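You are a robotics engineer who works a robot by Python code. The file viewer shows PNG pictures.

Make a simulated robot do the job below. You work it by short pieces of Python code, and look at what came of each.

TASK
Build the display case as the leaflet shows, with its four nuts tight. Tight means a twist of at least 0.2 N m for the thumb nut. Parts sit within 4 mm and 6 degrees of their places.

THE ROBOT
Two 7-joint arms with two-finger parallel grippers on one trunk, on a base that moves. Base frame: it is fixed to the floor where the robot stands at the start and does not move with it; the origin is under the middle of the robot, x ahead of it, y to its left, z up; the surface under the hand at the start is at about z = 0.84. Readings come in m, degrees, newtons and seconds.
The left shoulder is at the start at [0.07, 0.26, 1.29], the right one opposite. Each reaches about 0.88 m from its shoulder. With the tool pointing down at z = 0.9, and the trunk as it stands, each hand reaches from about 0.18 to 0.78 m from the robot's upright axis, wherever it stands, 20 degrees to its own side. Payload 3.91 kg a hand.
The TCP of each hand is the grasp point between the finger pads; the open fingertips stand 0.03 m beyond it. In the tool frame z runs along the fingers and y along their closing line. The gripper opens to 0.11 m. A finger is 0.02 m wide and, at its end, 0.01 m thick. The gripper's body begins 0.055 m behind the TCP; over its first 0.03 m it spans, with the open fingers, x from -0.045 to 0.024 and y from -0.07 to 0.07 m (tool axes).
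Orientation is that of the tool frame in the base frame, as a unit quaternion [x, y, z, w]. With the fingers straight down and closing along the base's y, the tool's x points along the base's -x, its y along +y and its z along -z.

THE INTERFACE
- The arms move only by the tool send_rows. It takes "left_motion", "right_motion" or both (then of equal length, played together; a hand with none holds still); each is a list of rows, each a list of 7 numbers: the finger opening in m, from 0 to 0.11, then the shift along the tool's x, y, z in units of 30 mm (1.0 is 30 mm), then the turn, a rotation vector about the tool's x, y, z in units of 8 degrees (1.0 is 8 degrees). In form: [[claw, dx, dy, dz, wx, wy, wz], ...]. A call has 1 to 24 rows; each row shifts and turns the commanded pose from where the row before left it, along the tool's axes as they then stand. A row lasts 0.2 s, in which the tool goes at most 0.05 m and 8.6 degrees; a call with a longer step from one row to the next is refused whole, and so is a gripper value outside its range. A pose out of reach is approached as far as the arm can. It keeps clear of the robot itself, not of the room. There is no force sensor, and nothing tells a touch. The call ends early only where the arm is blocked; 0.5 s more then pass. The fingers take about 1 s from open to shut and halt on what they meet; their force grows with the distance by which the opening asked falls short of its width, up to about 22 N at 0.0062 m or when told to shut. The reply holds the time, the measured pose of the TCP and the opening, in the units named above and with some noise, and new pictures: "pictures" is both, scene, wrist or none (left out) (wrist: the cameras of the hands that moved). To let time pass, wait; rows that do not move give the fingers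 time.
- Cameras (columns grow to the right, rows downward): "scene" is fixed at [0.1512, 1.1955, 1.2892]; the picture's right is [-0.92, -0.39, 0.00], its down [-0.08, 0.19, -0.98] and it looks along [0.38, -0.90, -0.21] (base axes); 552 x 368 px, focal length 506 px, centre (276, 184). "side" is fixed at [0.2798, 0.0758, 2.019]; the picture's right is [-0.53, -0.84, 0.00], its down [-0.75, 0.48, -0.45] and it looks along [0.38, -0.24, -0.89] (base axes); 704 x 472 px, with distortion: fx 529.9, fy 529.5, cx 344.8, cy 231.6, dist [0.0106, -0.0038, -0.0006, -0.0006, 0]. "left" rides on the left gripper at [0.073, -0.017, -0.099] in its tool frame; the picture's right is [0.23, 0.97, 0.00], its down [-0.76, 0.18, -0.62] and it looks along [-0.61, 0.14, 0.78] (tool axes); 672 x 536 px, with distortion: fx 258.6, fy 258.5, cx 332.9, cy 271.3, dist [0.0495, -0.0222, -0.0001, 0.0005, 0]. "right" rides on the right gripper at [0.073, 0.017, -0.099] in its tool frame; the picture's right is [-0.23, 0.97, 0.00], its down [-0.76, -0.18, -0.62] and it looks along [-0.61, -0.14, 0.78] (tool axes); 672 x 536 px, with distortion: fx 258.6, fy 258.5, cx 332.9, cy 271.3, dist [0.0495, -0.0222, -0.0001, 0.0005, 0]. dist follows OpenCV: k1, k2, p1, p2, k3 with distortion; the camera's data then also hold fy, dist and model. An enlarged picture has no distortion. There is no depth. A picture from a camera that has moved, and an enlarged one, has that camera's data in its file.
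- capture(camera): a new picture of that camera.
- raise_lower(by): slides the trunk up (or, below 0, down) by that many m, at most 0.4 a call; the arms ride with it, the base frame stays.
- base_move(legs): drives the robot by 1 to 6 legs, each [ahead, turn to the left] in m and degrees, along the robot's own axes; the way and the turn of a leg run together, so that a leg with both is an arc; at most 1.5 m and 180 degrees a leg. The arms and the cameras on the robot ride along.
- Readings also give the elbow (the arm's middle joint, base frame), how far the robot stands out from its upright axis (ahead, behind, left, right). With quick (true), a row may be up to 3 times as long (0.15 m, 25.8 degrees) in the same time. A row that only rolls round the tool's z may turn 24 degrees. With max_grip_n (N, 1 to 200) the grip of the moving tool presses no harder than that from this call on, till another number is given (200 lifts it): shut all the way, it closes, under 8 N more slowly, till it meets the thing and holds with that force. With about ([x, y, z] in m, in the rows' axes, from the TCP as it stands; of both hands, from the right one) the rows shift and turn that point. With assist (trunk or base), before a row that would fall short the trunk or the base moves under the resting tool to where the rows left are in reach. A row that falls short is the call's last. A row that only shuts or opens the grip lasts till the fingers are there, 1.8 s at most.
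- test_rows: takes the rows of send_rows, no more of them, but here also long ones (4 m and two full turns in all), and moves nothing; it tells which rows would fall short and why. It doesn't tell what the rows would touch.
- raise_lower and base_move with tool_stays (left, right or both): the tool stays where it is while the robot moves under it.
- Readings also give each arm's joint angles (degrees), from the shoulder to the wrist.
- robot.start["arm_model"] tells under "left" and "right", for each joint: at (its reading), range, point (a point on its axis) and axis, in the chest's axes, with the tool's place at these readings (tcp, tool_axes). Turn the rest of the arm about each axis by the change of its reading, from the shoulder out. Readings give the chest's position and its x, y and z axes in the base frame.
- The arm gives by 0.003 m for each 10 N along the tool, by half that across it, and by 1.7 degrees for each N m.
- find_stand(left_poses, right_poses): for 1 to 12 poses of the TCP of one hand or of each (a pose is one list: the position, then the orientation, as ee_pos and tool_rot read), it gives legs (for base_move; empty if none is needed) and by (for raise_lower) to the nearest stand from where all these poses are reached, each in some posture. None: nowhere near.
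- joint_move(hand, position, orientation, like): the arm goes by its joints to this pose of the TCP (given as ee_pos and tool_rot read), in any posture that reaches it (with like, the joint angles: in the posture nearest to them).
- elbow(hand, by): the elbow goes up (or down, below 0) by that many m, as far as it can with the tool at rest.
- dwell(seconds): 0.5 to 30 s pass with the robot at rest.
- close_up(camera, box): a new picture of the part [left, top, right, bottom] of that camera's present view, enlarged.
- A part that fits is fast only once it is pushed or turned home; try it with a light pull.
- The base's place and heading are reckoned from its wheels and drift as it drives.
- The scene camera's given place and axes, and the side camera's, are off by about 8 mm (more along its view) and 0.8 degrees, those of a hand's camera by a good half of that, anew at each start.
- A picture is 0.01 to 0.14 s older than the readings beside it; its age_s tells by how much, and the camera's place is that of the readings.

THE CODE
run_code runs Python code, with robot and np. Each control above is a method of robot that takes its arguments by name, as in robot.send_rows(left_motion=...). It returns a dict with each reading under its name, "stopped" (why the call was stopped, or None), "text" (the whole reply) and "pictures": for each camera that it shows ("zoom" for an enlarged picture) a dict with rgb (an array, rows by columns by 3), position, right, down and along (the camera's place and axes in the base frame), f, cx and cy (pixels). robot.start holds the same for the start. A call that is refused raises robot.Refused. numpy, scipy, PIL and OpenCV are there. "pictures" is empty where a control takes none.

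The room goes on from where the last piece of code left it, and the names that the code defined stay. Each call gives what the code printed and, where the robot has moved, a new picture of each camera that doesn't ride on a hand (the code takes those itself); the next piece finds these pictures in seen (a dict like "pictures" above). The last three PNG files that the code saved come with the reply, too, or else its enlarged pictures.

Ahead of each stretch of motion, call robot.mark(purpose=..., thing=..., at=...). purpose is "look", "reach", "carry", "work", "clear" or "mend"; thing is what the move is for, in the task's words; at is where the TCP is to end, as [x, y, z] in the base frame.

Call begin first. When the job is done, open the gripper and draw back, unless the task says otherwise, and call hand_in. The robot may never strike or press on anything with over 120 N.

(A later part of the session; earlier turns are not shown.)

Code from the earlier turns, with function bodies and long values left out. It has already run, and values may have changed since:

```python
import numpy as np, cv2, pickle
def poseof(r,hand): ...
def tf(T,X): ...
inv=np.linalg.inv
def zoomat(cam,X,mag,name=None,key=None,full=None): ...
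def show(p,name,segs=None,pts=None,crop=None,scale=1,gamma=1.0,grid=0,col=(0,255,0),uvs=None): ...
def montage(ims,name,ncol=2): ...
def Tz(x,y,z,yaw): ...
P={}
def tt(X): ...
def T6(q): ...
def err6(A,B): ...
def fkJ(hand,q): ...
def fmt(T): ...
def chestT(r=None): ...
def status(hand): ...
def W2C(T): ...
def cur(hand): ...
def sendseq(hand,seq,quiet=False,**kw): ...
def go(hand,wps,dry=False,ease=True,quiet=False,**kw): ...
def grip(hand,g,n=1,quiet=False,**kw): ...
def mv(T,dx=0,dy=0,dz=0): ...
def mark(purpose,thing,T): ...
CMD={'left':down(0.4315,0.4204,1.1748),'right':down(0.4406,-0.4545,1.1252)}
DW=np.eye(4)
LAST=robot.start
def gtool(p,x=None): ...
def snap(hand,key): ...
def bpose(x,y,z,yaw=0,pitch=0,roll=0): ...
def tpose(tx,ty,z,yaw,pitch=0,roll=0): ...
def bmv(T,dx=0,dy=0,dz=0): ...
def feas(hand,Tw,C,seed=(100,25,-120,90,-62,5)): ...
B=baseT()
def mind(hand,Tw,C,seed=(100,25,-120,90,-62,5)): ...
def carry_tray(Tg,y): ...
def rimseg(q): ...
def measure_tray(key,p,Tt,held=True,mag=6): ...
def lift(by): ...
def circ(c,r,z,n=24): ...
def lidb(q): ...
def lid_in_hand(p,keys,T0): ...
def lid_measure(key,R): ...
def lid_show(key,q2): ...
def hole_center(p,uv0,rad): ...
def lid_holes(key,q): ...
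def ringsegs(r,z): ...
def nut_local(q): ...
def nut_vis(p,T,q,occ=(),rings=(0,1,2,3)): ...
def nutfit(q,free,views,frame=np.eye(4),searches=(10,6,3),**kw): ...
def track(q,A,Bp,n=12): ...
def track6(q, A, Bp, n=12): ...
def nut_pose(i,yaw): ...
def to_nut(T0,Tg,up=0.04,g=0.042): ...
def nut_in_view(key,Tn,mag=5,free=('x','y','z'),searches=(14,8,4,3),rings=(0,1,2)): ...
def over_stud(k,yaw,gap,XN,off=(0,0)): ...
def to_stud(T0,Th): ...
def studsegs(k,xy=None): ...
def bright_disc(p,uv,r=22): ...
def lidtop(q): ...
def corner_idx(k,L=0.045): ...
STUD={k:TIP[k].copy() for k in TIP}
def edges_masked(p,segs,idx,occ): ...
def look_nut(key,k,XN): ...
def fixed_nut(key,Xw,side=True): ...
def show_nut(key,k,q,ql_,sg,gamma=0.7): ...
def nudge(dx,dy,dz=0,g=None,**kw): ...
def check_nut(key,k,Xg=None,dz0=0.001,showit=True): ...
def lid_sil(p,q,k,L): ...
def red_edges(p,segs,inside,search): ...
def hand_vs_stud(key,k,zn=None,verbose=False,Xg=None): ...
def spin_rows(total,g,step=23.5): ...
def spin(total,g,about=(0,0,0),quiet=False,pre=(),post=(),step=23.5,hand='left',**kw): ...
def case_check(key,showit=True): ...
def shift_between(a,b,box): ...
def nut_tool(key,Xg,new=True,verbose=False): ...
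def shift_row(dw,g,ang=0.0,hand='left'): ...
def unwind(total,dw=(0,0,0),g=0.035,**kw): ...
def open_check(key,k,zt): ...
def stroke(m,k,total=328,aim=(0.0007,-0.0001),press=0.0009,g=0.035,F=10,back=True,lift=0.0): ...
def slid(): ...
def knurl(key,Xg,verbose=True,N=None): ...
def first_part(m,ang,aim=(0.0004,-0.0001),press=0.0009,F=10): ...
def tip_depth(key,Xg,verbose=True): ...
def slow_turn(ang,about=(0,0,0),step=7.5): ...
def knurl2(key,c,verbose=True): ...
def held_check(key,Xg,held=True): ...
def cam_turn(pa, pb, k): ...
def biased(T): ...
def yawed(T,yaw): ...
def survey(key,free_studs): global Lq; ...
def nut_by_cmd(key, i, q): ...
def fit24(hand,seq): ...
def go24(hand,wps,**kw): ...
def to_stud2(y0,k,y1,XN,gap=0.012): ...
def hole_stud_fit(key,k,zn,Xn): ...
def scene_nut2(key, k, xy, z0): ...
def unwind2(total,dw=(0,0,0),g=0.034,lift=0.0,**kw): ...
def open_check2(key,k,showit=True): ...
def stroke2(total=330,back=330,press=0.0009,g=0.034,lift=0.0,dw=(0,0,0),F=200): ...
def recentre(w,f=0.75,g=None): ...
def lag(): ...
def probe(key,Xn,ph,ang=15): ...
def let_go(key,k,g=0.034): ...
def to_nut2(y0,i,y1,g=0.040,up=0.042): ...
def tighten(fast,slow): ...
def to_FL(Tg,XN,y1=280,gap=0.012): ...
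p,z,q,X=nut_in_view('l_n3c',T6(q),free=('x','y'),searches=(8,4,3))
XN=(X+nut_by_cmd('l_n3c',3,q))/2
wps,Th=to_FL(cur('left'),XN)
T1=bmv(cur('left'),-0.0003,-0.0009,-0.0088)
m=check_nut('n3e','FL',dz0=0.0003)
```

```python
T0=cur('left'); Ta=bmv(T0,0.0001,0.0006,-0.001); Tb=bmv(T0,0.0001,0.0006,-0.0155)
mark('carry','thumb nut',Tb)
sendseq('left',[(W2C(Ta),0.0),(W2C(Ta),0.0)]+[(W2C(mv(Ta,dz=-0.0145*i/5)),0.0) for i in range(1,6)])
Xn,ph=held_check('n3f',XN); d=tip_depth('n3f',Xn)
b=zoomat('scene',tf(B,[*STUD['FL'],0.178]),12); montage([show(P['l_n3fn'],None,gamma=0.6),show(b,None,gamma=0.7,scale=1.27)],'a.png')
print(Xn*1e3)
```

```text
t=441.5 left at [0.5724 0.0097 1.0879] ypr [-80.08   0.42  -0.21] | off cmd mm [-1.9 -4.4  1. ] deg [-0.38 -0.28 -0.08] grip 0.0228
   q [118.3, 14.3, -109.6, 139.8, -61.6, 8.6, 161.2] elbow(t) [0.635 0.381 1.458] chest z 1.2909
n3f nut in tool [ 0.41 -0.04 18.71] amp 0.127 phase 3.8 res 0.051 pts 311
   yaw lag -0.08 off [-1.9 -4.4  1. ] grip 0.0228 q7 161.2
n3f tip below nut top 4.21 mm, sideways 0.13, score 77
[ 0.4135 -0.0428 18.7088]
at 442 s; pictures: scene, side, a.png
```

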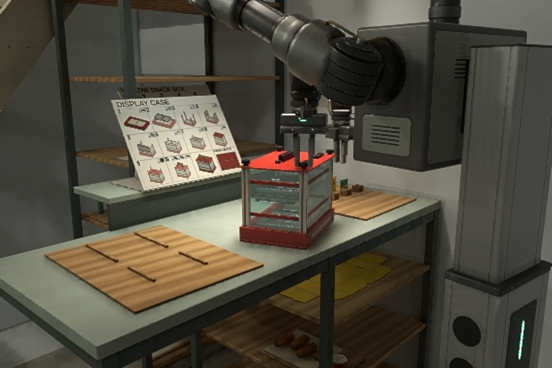

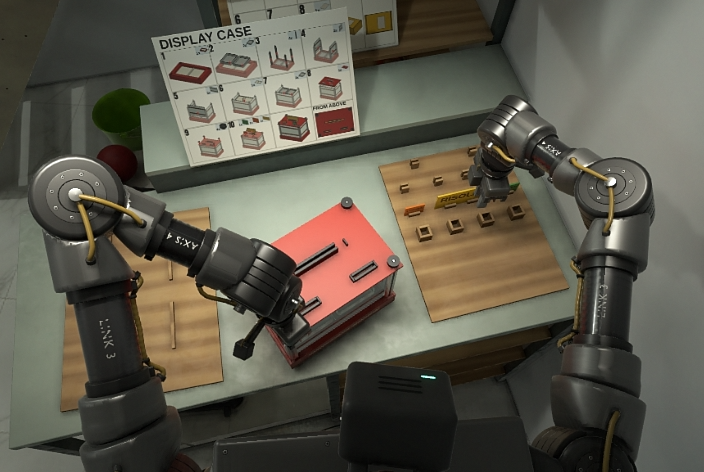

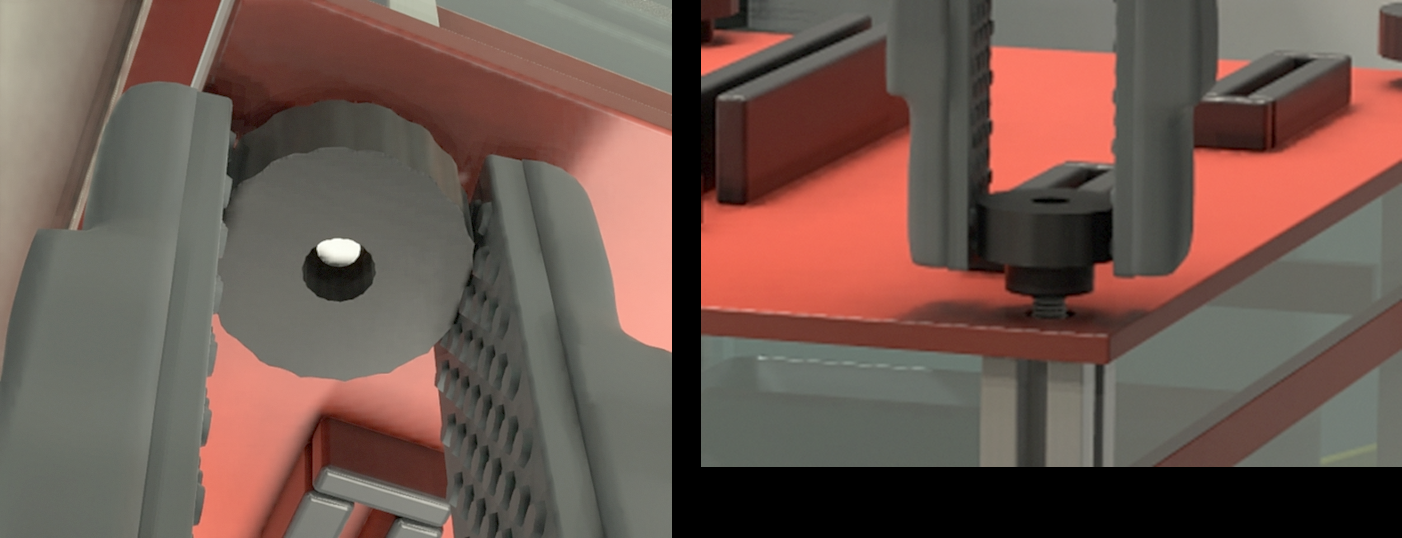

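```python
rows=spin_rows(330,0.0,23.5)
r=robot.test_rows(left_motion=rows); print(r['text'][:900])
for i in range(4):
    p=snap('left','tmp'); print((err6(poseof(LAST,'left'),CMD['left'])[:3]*1e3).round(1), LAST['left_joint angles'])
print(fmt(cur('left')), (tf(inv(B),cur('left')[:3,3])).round(4), STUD['FL'])
```

```text
every row is in reach
[-1.9 -4.4  1. ] [118.3, 14.3, -109.6, 139.8, -61.6, 8.6, 161.2]
[-1.9 -4.4  1. ] [118.3, 14.3, -109.6, 139.8, -61.6, 8.6, 161.2]
[-1.9 -4.4  1. ] [118.3, 14.3, -109.6, 139.8, -61.6, 8.6, 161.2]
[-1.9 -4.4  1. ] [118.3, 14.3, -109.6, 139.8, -61.6, 8.6, 161.2]
[0.5743 0.014  1.0869] ypr [-80.  -0.  -0.] [-0.0774  0.1262  0.2016] [-0.0804  0.125 ]
at 442 s; pictures: scene, side
```

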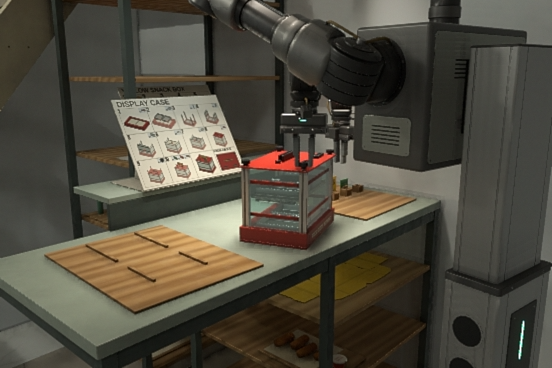

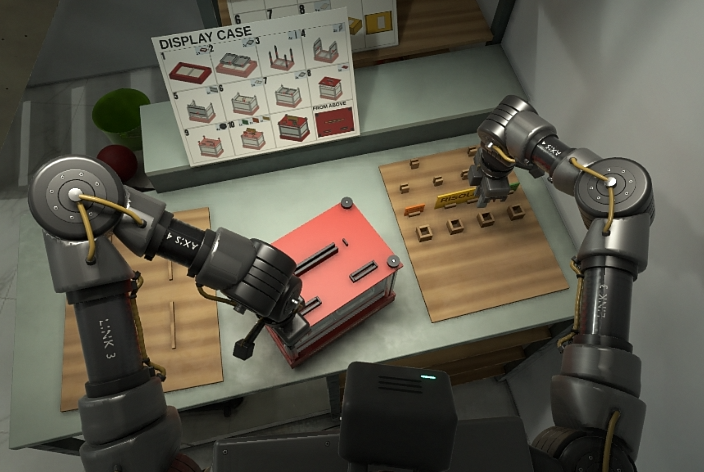

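```python
slid()
r=robot.dwell(seconds=0.5) if False else None
for k in ['l_n3d','l_n3e','l_n3f']:
    print(k, (tf(inv(B),gtool(P[k])[:3,3])*1e3).round(1))
```

```text
base shift, scene px (0.62 mm): (array([ 0.07, -0.11]), 0.996) (array([0.02, 0.03]), 0.999)
l_n3d [-78.7 125.7 223.8]
l_n3e [-80.5 123.3 216.1]
l_n3f [-79.2 122.9 202.6]
at 442 s; pictures: 1151_zoom.png
```

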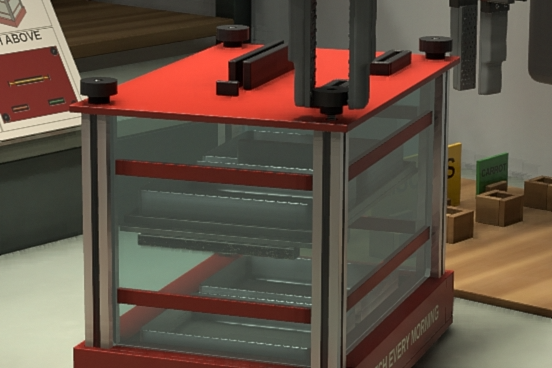

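```python
mark('work','thumb nut',cur('left'))
spin(330,0.0,about=(Xn[0],0,0),post=[[0.034,0,0,0,0,0,0]])
unwind2(330,(0,0,0.001),lift=0.007)
e=err6(poseof(LAST,'left'),CMD['left']); print((e[:3]*1e3).round(1))
ZB=-0.001; DEPTH=0.0031
Xn,w,DEPTH=open_check2('n3g','FL'); slid()
b=zoomat('scene',tf(B,[*STUD['FL'],0.178]),12); montage([show(P['l_n3gn'],None,gamma=0.6),show(b,None,gamma=0.7,scale=1.27)],'a.png')
```

```text
t=445.3 left at [0.5729 0.0108 1.0849] ypr [-50.12  -0.1    0.05] | off cmd mm [-1.7 -3.3 -2. ] deg [ 0.05  0.1  -0.12] grip 0.0336
   q [113.3, 15.6, -103.7, 139.8, -68.3, 9.2, -168.6] elbow(t) [0.647 0.389 1.431] chest z 1.2908
t=449.4 left at [0.5713 0.012  1.086 ] ypr [-79.83   0.26  -0.22] | off cmd mm [-3.3 -2.1 -1.9] deg [-0.22 -0.26  0.17] grip 0.0336
   q [120.8, 13.0, -113.5, 139.9, -57.5, 7.7, 161.4] elbow(t) [0.627 0.376 1.473] chest z 1.2922
[-3.3 -2.1 -1.9]
n3g nut in tool [-0.79  0.44 18.31] amp 0.129 phase 10.6 res 0.061 pts 453
   yaw lag 0.17 off [-3.3 -2.1 -1.9] grip 0.0336 q7 161.4
n3g tip below nut top 2.85 mm, sideways 0.04, score 114
   nut from the axis, case frame [ 0.55 -0.72] nut top in tool 18.3
base shift, scene px (0.62 mm): (array([ 0.04, -0.07]), 0.997) (array([0.01, 0.03]), 0.999)
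at 449 s; pictures: scene, side, a.png
```

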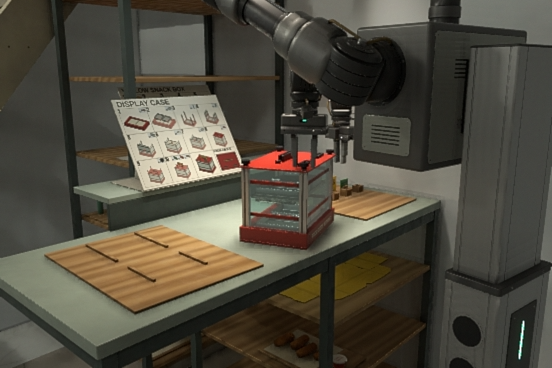

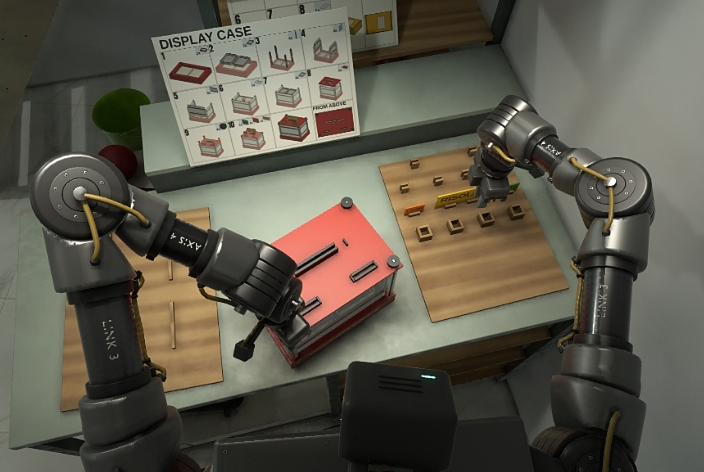

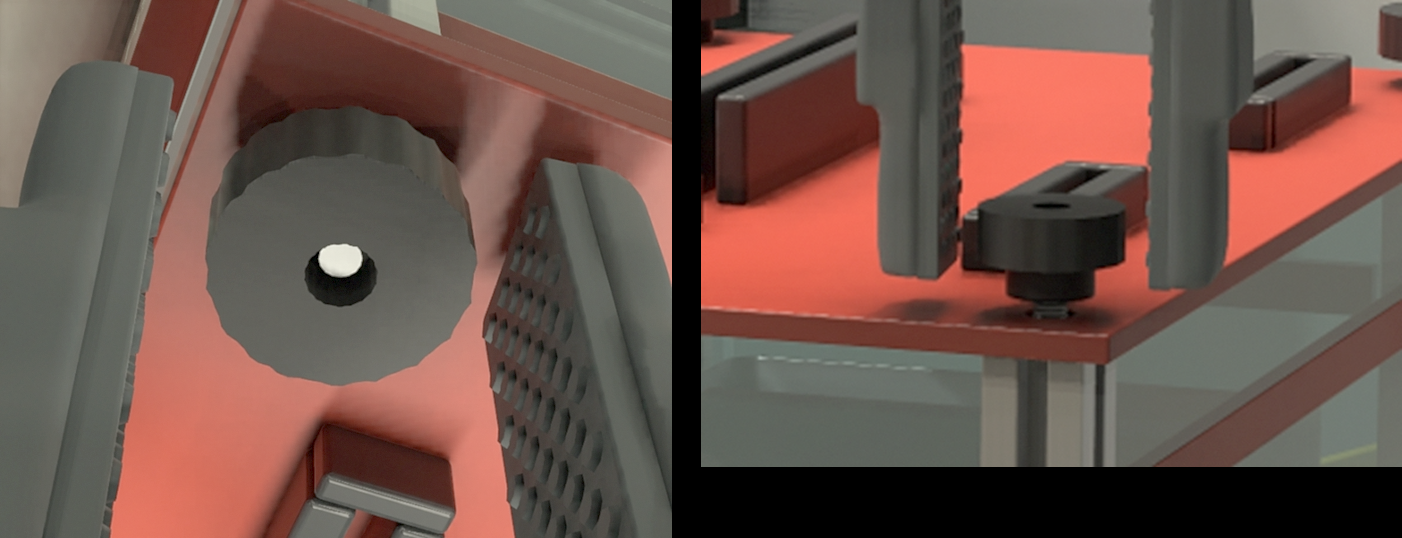

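```python
ZB=-0.002
stroke2(total=330,back=330,lift=0.007,dw=(0,0,0.0007))
DEPTH-=0.00092
Xn,w,DEPTH=open_check2('n3h','FL'); slid()
b=zoomat('scene',tf(B,[*STUD['FL'],0.178]),12); montage([show(P['l_n3hn'],None,gamma=0.6),show(b,None,gamma=0.7,scale=1.27)],'a.png')
```

```text
end of stroke: off [-0.7 -2.3 -1. ] q7 -168.6
n3h nut in tool [-0.36  0.16 18.28] amp 0.130 phase 18.5 res 0.063 pts 461
   yaw lag 0.33 off [-2.  -2.8 -1. ] grip 0.0338 q7 161.2
n3h tip below nut top 1.90 mm, sideways 0.02, score 155
   nut from the axis, case frame [ 0.2  -0.33] nut top in tool 18.3
base shift, scene px (0.62 mm): (array([ 0.05, -0.1 ]), 0.997) (array([0.02, 0.04]), 0.999)
at 458 s; pictures: scene, side, a.png
```

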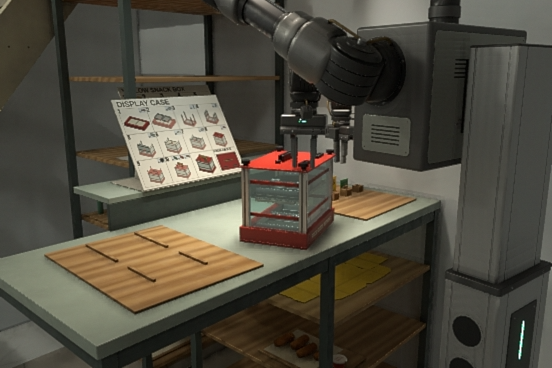

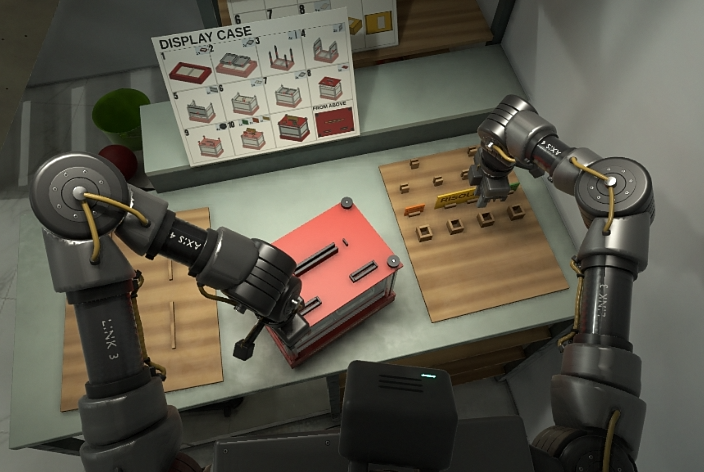

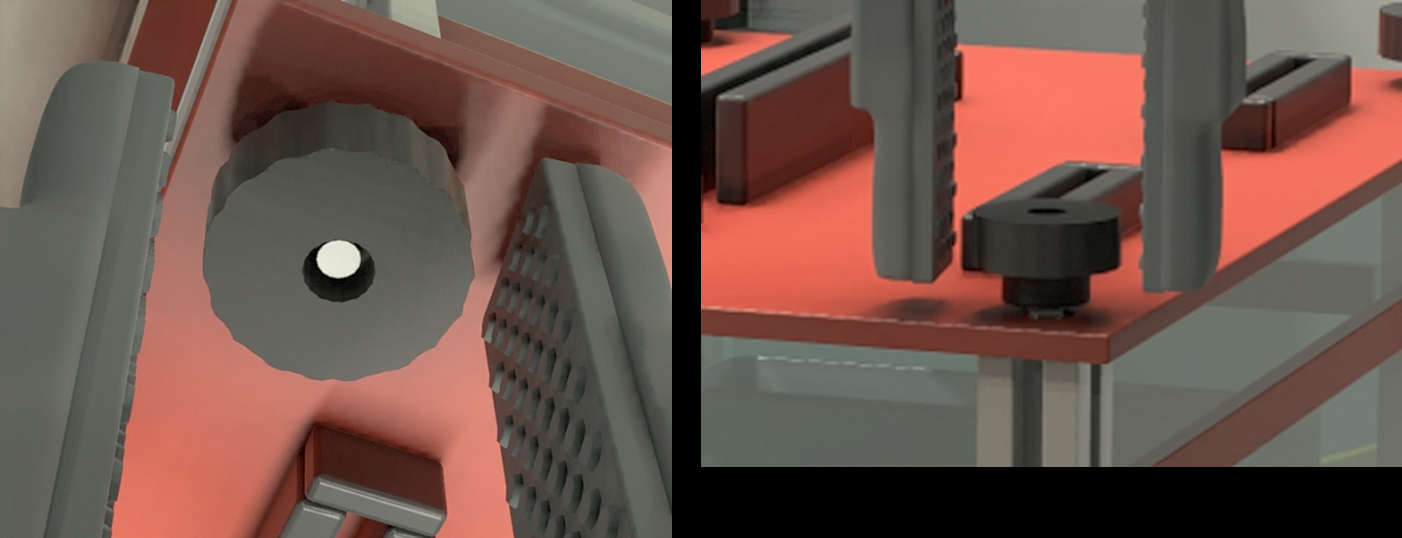

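```python
stroke2(total=330,back=330,lift=0.007,dw=(-0.0004,0,0.0002))
DEPTH-=0.00092
Xn,w,DEPTH=open_check2('n3i','FL'); slid()
b=zoomat('scene',tf(B,[*STUD['FL'],0.178]),12); montage([show(P['l_n3in'],None,gamma=0.6),show(b,None,gamma=0.7,scale=1.27)],'a.png')
```

```text
end of stroke: off [-1.  -2.9 -1.7] q7 -168.6
n3i nut in tool [ 2.   -0.31 18.53] amp 0.128 phase 8.1 res 0.067 pts 457
   yaw lag 0.33 off [-0.7 -4.2 -1.2] grip 0.0339 q7 161.0
n3i tip below nut top 1.20 mm, sideways 0.01, score 199
   nut from the axis, case frame [-0.59  1.94] nut top in tool 18.5
base shift, scene px (0.62 mm): (array([ 0.05, -0.1 ]), 0.997) (array([0.03, 0.04]), 0.999)
at 466 s; pictures: scene, side, a.png
```

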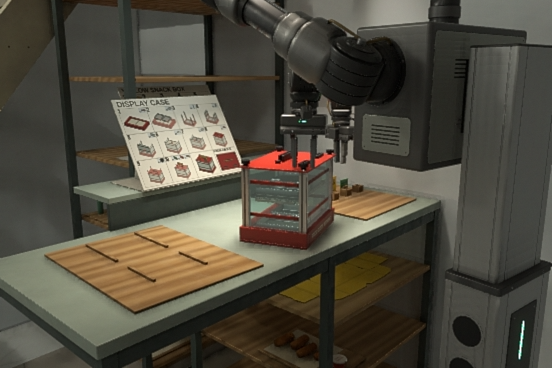

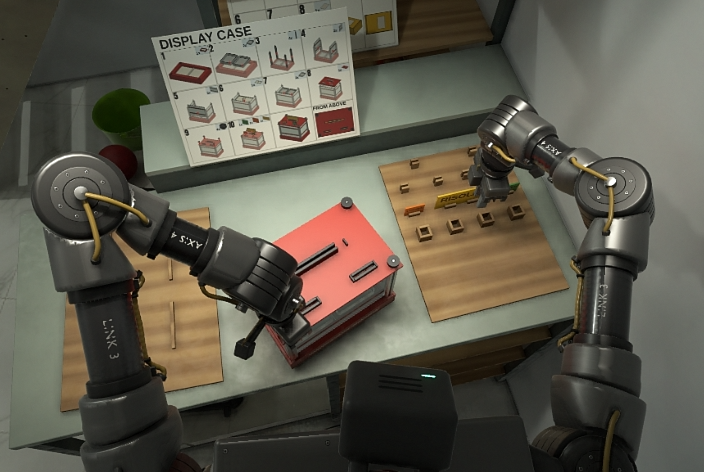

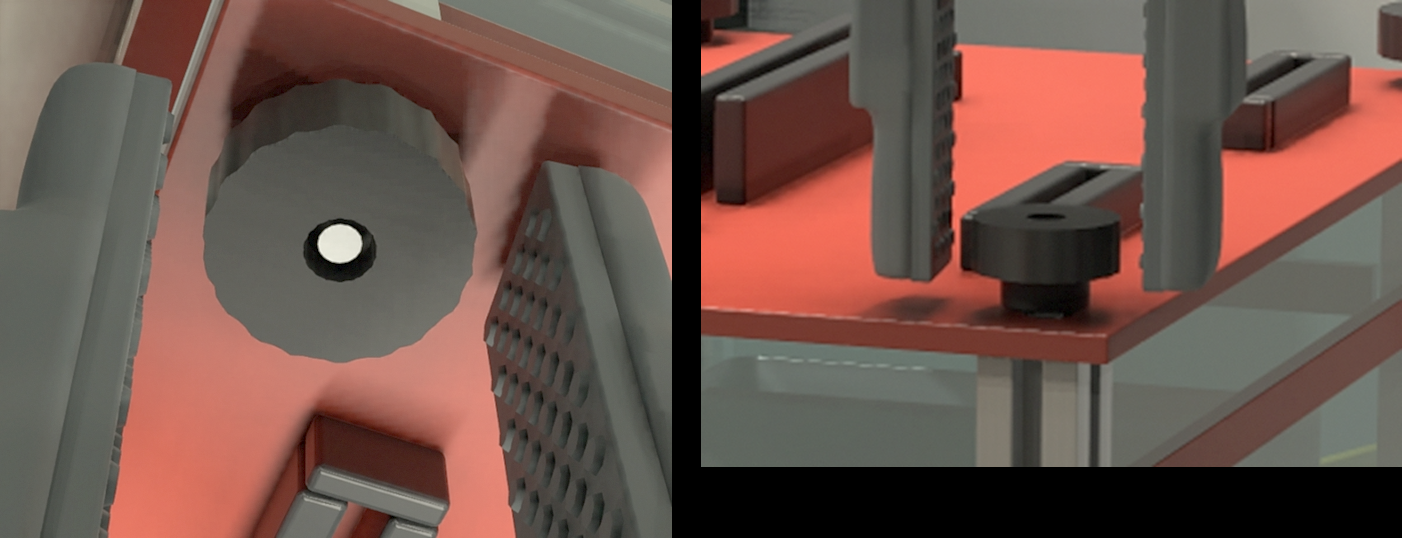

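```python
recentre(w,f=0.6)
stroke2(total=330,back=260,lift=0.007,dw=(0,0,0.0001))
DEPTH=0.00015
Xn,w,DEPTH=open_check2('n3j','FL'); slid()
b=zoomat('scene',tf(B,[*STUD['FL'],0.178]),12); montage([show(P['l_n3jn'],None,gamma=0.6),show(b,None,gamma=0.7,scale=1.27)],'a.png')
```

```text
end of stroke: off [-3.9 -1.8 -1.2] q7 -167.5
n3j nut in tool [-1.23  0.74 18.56] amp 0.126 phase 10.0 res 0.055 pts 457
   yaw lag 0.16 off [-1.2 -2.  -1.7] grip 0.0334 q7 91.5
n3j tip below nut top 0.26 mm, sideways -0.01, score 50
   nut from the axis, case frame [-0.74 -1.23] nut top in tool 18.6
base shift, scene px (0.62 mm): (array([ 0.05, -0.12]), 0.997) (array([0.03, 0.04]), 0.999)
at 475 s; pictures: scene, side, a.png
```

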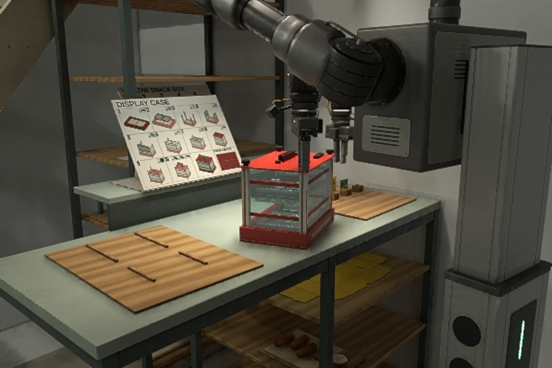

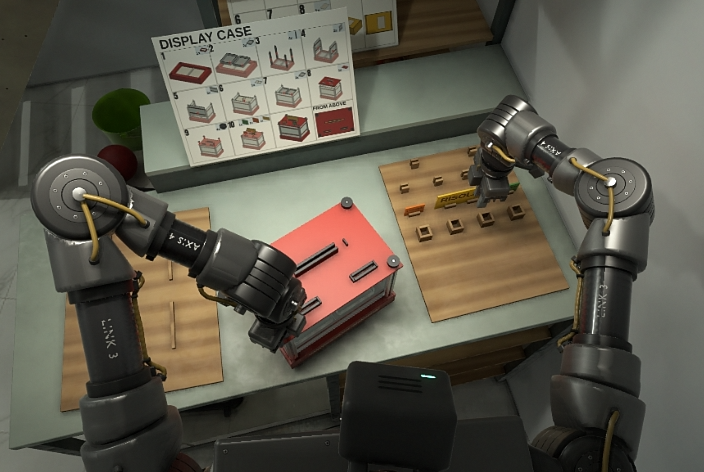

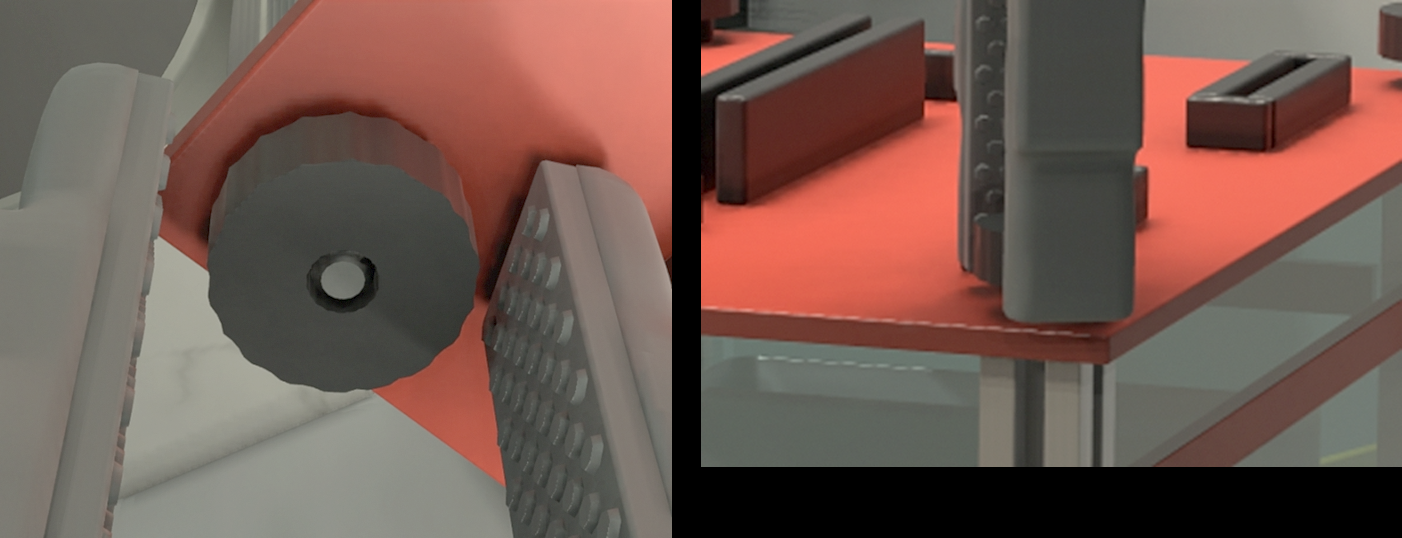

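```python
ph0=10.0
recentre(w,f=0.5)
tighten(130,45)
Xn,ph=held_check('n3k',np.array([0,0,0.0186])); d=tip_depth('n3k',Xn); print(lag(), LAST['left_grip_width'])
slid()
b=zoomat('scene',tf(B,[*STUD['FL'],0.178]),12); montage([show(P['l_n3kn'],None,gamma=0.6),show(b,None,gamma=0.7,scale=1.27)],'a.png')
```

```text
n3k nut in tool [-1.55  0.11 18.6 ] amp 0.134 phase 17.1 res 0.066 pts 314
   yaw lag 0.89 off [-1.9 -3.8 -2.3] grip 0.0228 q7 -82.3
n3k tip below nut top -0.08 mm, sideways -0.04, score 77
(np.float64(0.7853025973783272), np.float64(0.8869751743080044)) 0.0228
base shift, scene px (0.62 mm): (array([ 0.01, -0.11]), 0.996) (array([0.01, 0.04]), 0.999)
at 479 s; pictures: scene, side, a.png
```

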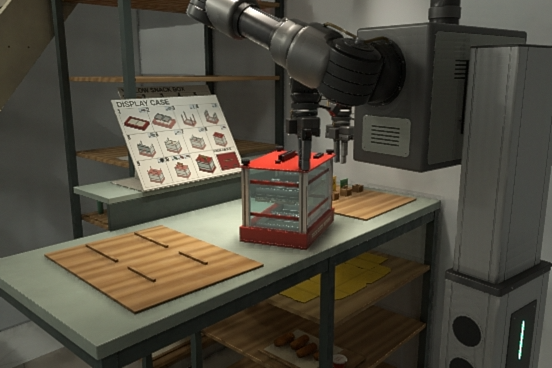

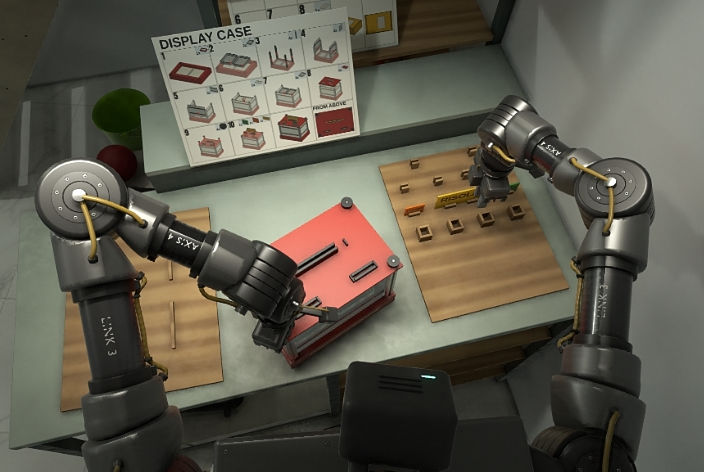

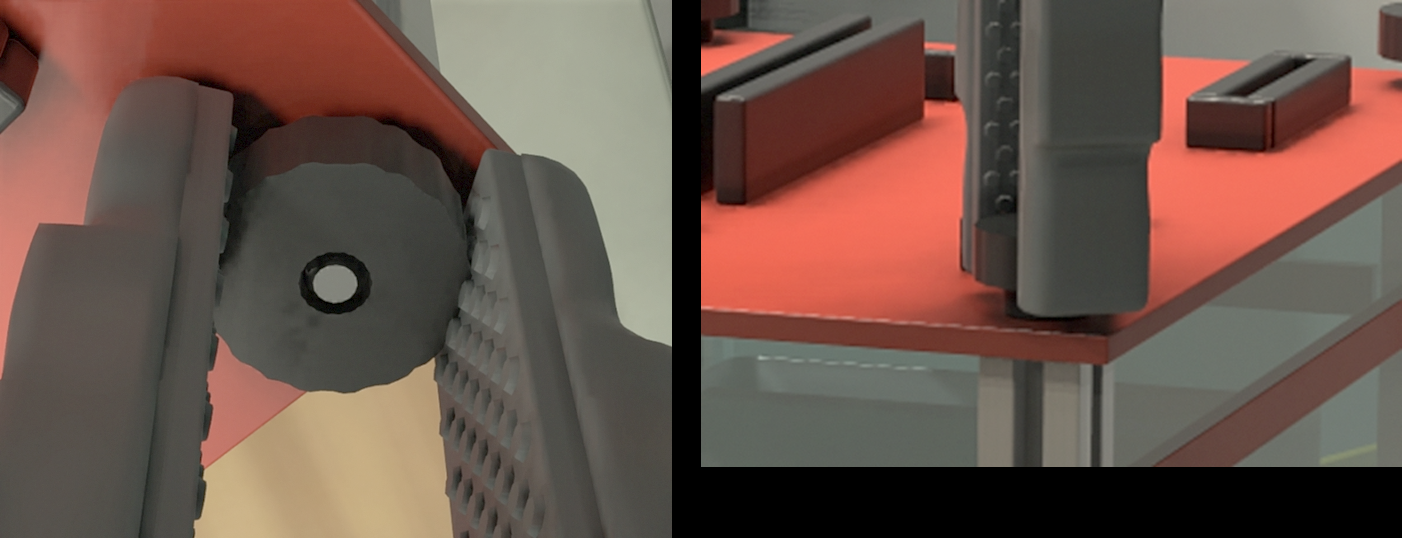

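```python
Xn,ph,slip,lg=probe('n3l',Xn,ph,15); print(LAST['left_grip_width'])
slid()
montage([show(P['l_n3kn'],None,gamma=0.6),show(P['l_n3ln'],None,gamma=0.6)],'a.png')
```

```text
n3l nut in tool [-1.52  0.04 18.6 ] amp 0.142 phase 14.8 res 0.056 pts 309
   yaw lag 0.40 off [-1.9 -3.4 -2.3] grip 0.0226 q7 -97.9
   turned 15, slip 2.4, nut went 12.6, lag 0.46 0.40
0.0226
base shift, scene px (0.62 mm): (array([-0.01, -0.14]), 0.998) (array([0.07, 0.05]), 0.998)
at 480 s; pictures: scene, side, a.png
```

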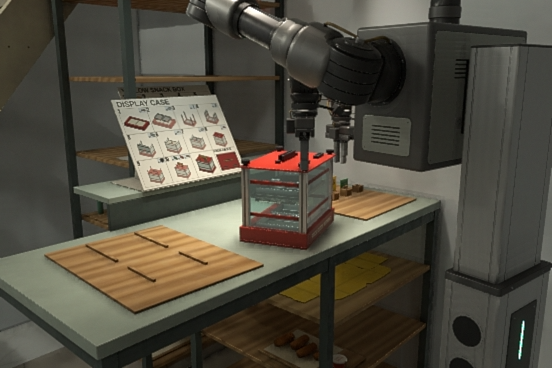

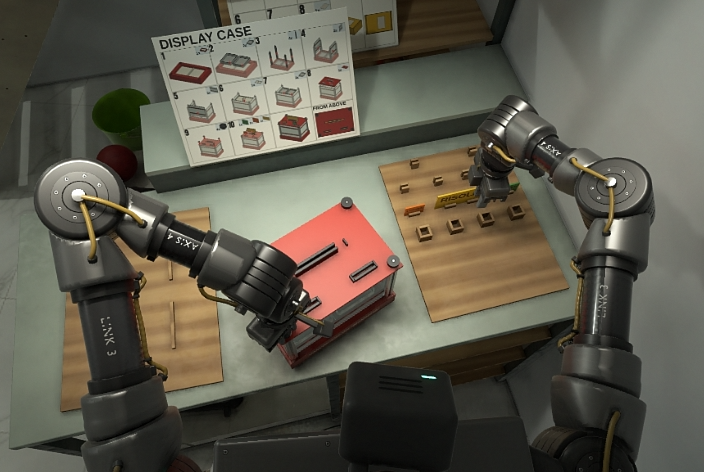

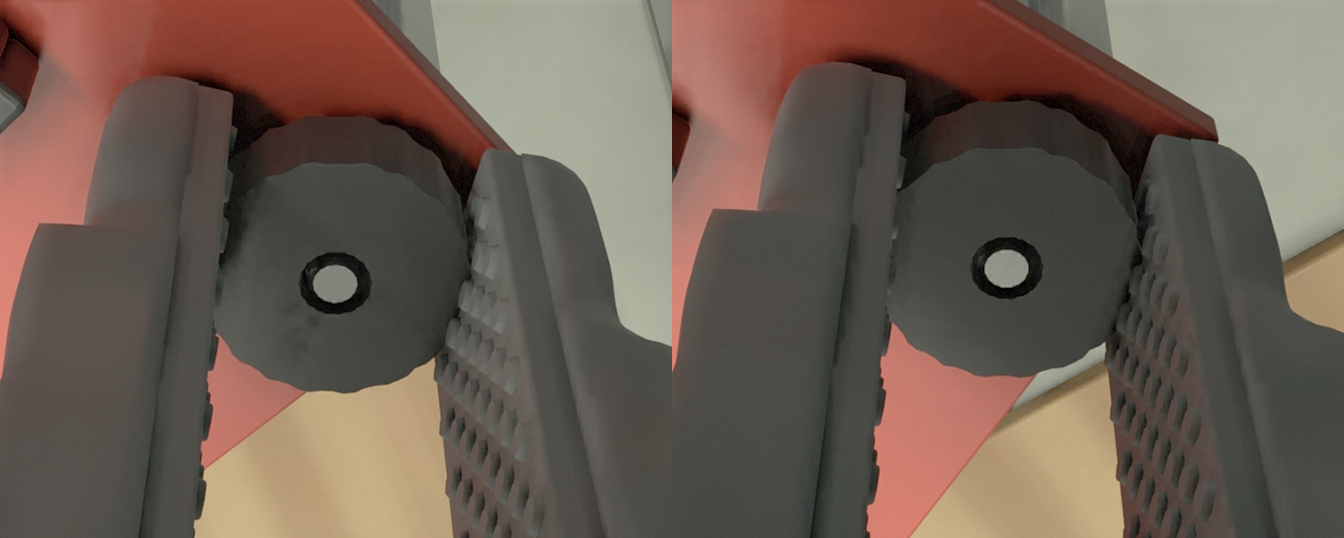

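```python
Xn,ph,slip,lg=probe('n3m',Xn,ph,15); print(LAST['left_grip_width'])
slid()
montage([show(P['l_n3ln'],None,gamma=0.6),show(P['l_n3mn'],None,gamma=0.6)],'a.png')
```

```text
n3m nut in tool [-1.08  0.04 18.6 ] amp 0.133 phase 8.4 res 0.069 pts 317
   yaw lag 0.62 off [-2.2 -2.  -2.4] grip 0.0232 q7 -112.7
   turned 15, slip 6.4, nut went 8.6, lag 0.62 0.62
0.0232
base shift, scene px (0.62 mm): (array([ 0.01, -0.16]), 0.998) (array([0.03, 0.05]), 0.999)
at 482 s; pictures: scene, side, a.png
```

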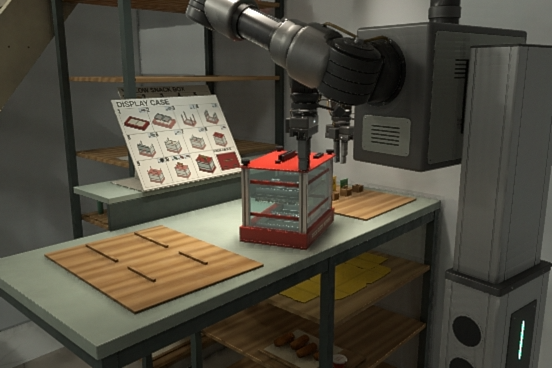

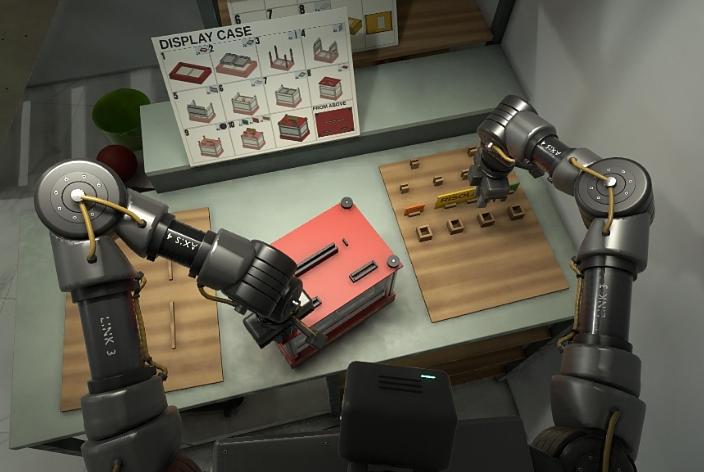

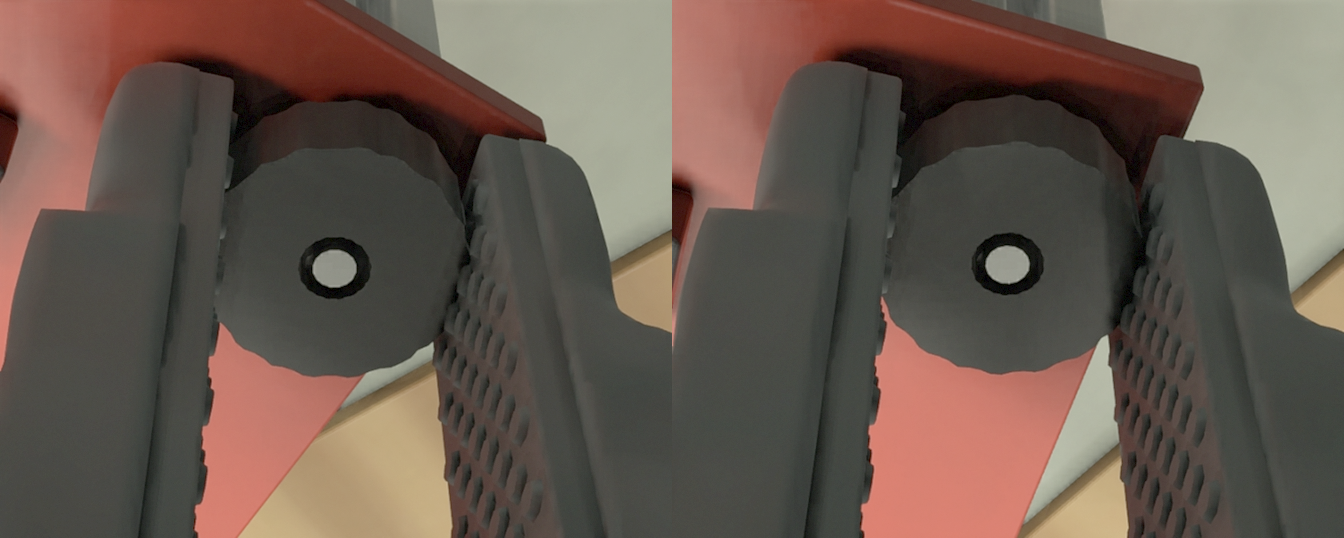

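```python
Xn,ph,slip,lg=probe('n3n',Xn,ph,12); print(LAST['left_grip_width'])
slid()
montage([show(P['l_n3mn'],None,gamma=0.6),show(P['l_n3nn'],None,gamma=0.6)],'a.png')
```

```text
n3n nut in tool [-0.63 -0.05 18.6 ] amp 0.160 phase 15.4 res 0.038 pts 336
   yaw lag 0.59 off [-1.3 -3.  -2.3] grip 0.0241 q7 -124.7
   turned 12, slip 13.0, nut went -1.0, lag 0.66 0.59
0.0241
base shift, scene px (0.62 mm): (array([-0.  , -0.09]), 0.997) (array([0.01, 0.05]), 0.999)
at 482 s; pictures: scene, side, a.png
```

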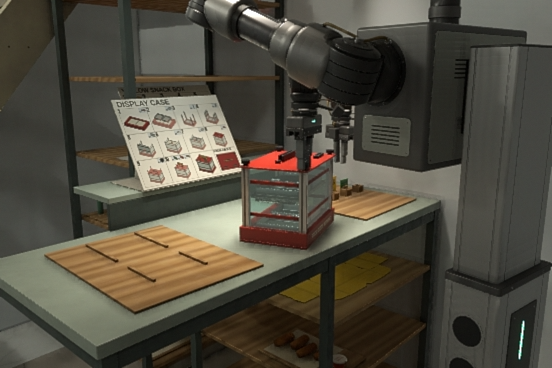

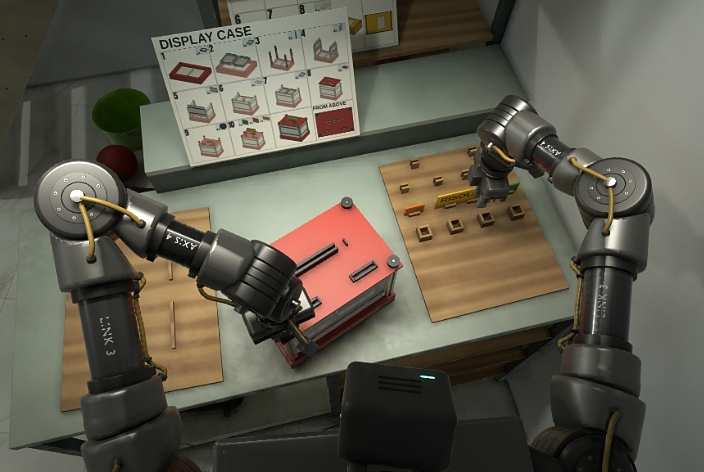

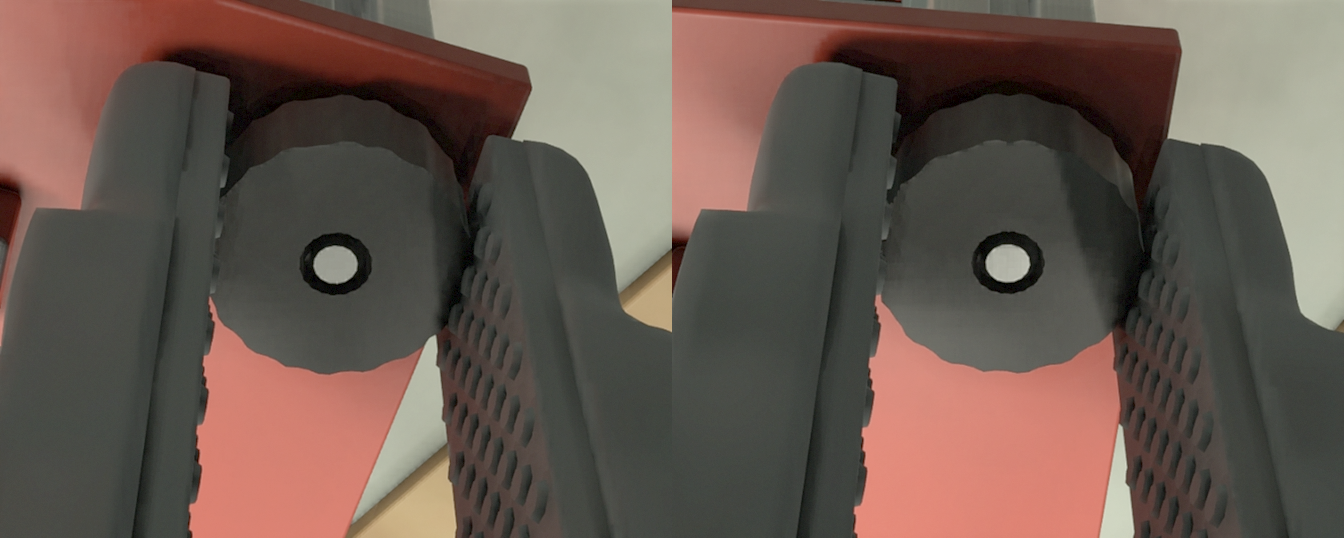

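```python
let_go('n3o','FL')
print(fmt(cur('left')))
status('left'); status('right')
```

```text
hand moved mm [-0.47 -0.86 -1.18] deg [-0.01 -0.02  0.58] pts 78 res 0.29
spring-back: joints 0.66 pose 0.58 q7 0.70 picture 0.58 deg
[0.5734 0.0147 1.0857] ypr [-7. -0.  0.]
t=483.3 left at [0.572  0.0113 1.0852] ypr [-6.99 -0.01 -0.11] | off cmd mm [-1.4 -3.4 -0.5] deg [ 0.11 -0.01  0.01] grip 0.0339
   q [113.6, 15.4, -104.1, 139.8, -67.9, 9.2, -125.4] elbow(t) [0.647 0.389 1.432] chest z 1.2923
t=483.3 right at [ 0.6282 -0.5186  1.0055] ypr [61.63  0.16 -0.04] | off cmd mm [ 0.2 -4.3  2.1] deg [ 0.15 -0.06 -0.1 ] grip 0.0202
   q [100.4, 24.3, -123.2, 64.1, -67.7, 20.9, 41.2] elbow(t) [ 0.529 -0.331  1.337] chest z 1.2923
at 483 s; pictures: scene, side, a.png
```

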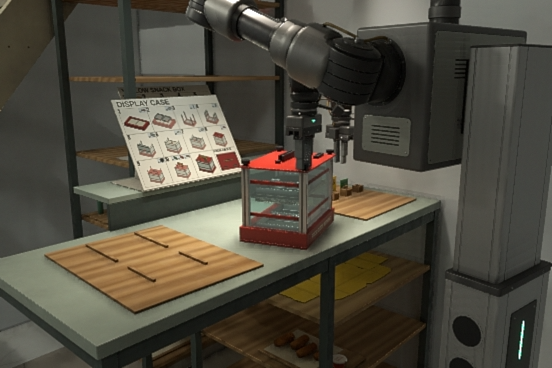

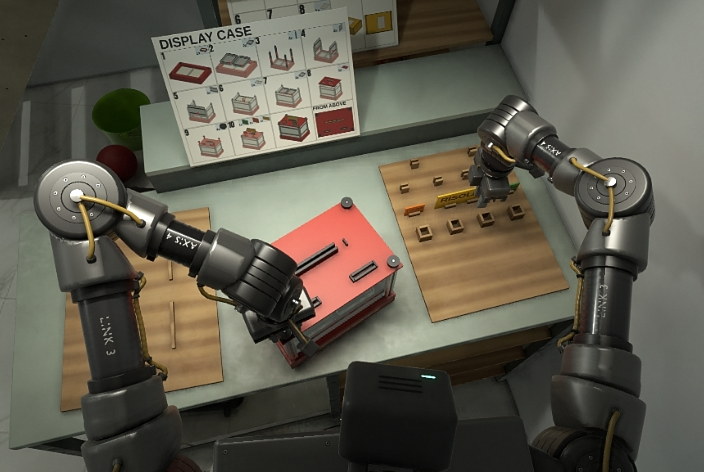

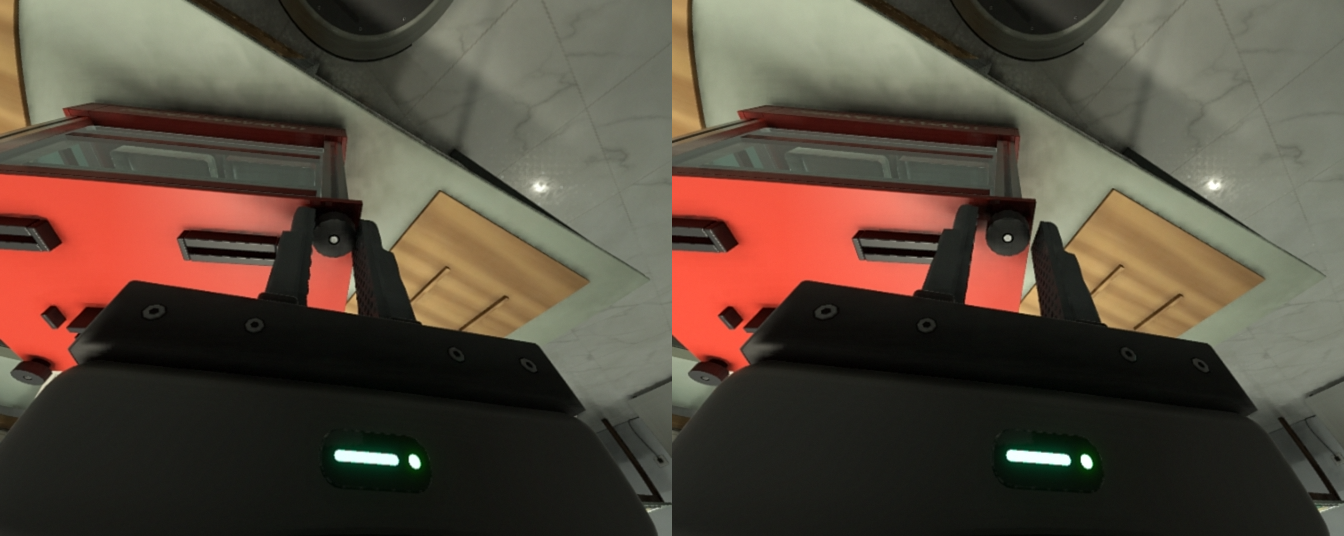

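```python
C=chestT(); ax=np.array([0.211,0.065])
print(C.round(3)); print(LAST.get('text','')[:1200])
def standC(dh,z,ahead=0.0):
    A=Tz(ax[0],ax[1],0,0); Cn=A@Tz(0,0,0,dh)@inv(A)@C; Cn=Cn.copy(); Cn[2,3]=z; Cn[:3,3]+=ahead*Cn[:3,0]*[1,1,0]; return Cn
def rep(hand,Tw,Cc):
    Q=feas(hand,Tw,Cc)
    if Q is None or len(Q)==0: return 'NO'
    ey=[tt(tf(DW@Cc,fkJ(hand,q)[2][3]))[1] for q in Q]
    return 'ey %.2f..%.2f q4 %d q6 %d..%d q7 %d'%(min(ey),max(ey),Q[0,3],Q[:,5].min(),Q[:,5].max(),np.median(Q[:,6]))
poses={'O':tpose(0.826,-0.171,0.905,71.5),'Y':tpose(0.826,-0.297,0.925,71.5),'G':tpose(0.826,-0.423,0.905,71.5,-20),'Gf':tpose(0.826,-0.423,0.905,-108.5),
 'pO':bpose(-0.062,0.066,0.235,90),'pY':bpose(0.01,0,0.265,90),'pG':bpose(-0.062,-0.066,0.235,90)}
for dh,z in((0,1.29),(0,1.22),(10,1.25),(20,1.25)):
    print(dh,z)
    for k,T in poses.items(): print('   ',k,rep('right',T,standC(dh,z)))
```

```text
[[ 0.882  0.47   0.     0.213]
 [-0.47   0.882  0.     0.069]
 [-0.    -0.     1.     1.292]
 [ 0.     0.     0.     1.   ]]
time: 483.3
left_ee_pos: [0.5736, 0.0144, 1.0852]
left_tool_rot: [0.059, 0.998, 0.001, 0.0]
left_grip_width: 0.0339
left_joint angles: [113.6, 15.4, -104.1, 139.8, -67.9, 9.2, -125.4]
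left_elbow: [0.7376, 0.1671, 1.4318]
right_ee_pos: [0.6319, -0.5153, 1.0055]
right_tool_rot: [-0.514, 0.858, 0.001, 0.001]
right_grip_width: 0.0202
right_joint angles: [100.4, 24.3, -123.2, 64.1, -67.7, 20.9, 41.2]
right_elbow: [0.4004, -0.4797, 1.3372]
left joints allow a turn about the tool's z of: [40.0, -300.0]
trunk travel left (down, up): [-0.801, 0.139]
robot x, y, heading: [0.2118, 0.0665, -27.8]
stands out: [0.698, 0.284, 0.41, 0.475]
chest position: [0.213, 0.0694, 1.2923]
chest axes: [[0.8825, -0.4704, -0.0001], [0.4704, 0.8825, -0.0001], [0.0001, 0.0, 1.0]]
0 1.29
    O ey -0.17..-0.12 q4 10 q6 39..46 q7 31
    Y NO
    G NO
    Gf NO
    pO ey -0.09..-0.03 q4 100 q6 18..31 q7 89
    pY ey -0.11..-0.03 q4 81 q6 24..43 q7 73
    pG ey -0.21..-0.10 q4 105 q6 16..29 q7 75
0 1.22
    O ey -0.19..-0.11 q4 5 q6 30..46 q7 24
    Y NO
    G NO
    Gf NO
    pO ey -0.10..-0.02 q4 97 q6 27..42 q7 89
    pY ey -0.10..-0.03 q4 77 q6 34..53 q7 73
    pG ey -0.20..-0.10 q4 102 q6 27..39 q7 74
10 1.25
    O ey -0.25..-0.22 q4 64 q6 1..28 q7 39
    Y ey -0.29..-0.28 q4 56 q6 6..33 q7 21
    G ey -0.27..-0.23 q4 31 q6 16..25 q7 4
    Gf NO
    pO ey -0.10..0.01 q4 110 q6 23..33 q7 99
    pY ey -0.12..-0.04 q4 93 q6 27..43 q7 79
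    pG ey -0.22..-0.13 q4 116 q6 22..29 q7 81
20 1.25
    O ey -0.29..-0.26 q4 78 q6 -1..18 q7 45
    Y ey -0.34..-0.32 q4 69 q6 2..23 q7 26
    G ey -0.33..-0.31 q4 54 q6 -20..12 q7 11
    Gf ey -0.33..-0.33 q4 44 q6 34..36 q7 -165
    pO ey -0.09..0.00 q4 120 q6 22..28 q7 105
    pY ey -0.13..-0.07 q4 106 q6 26..37 q7 84
    pG ey -0.22..-0.15 q4 128 q6 22..25 q7 88
at 483 s; pictures: none, as the robot has not moved
```

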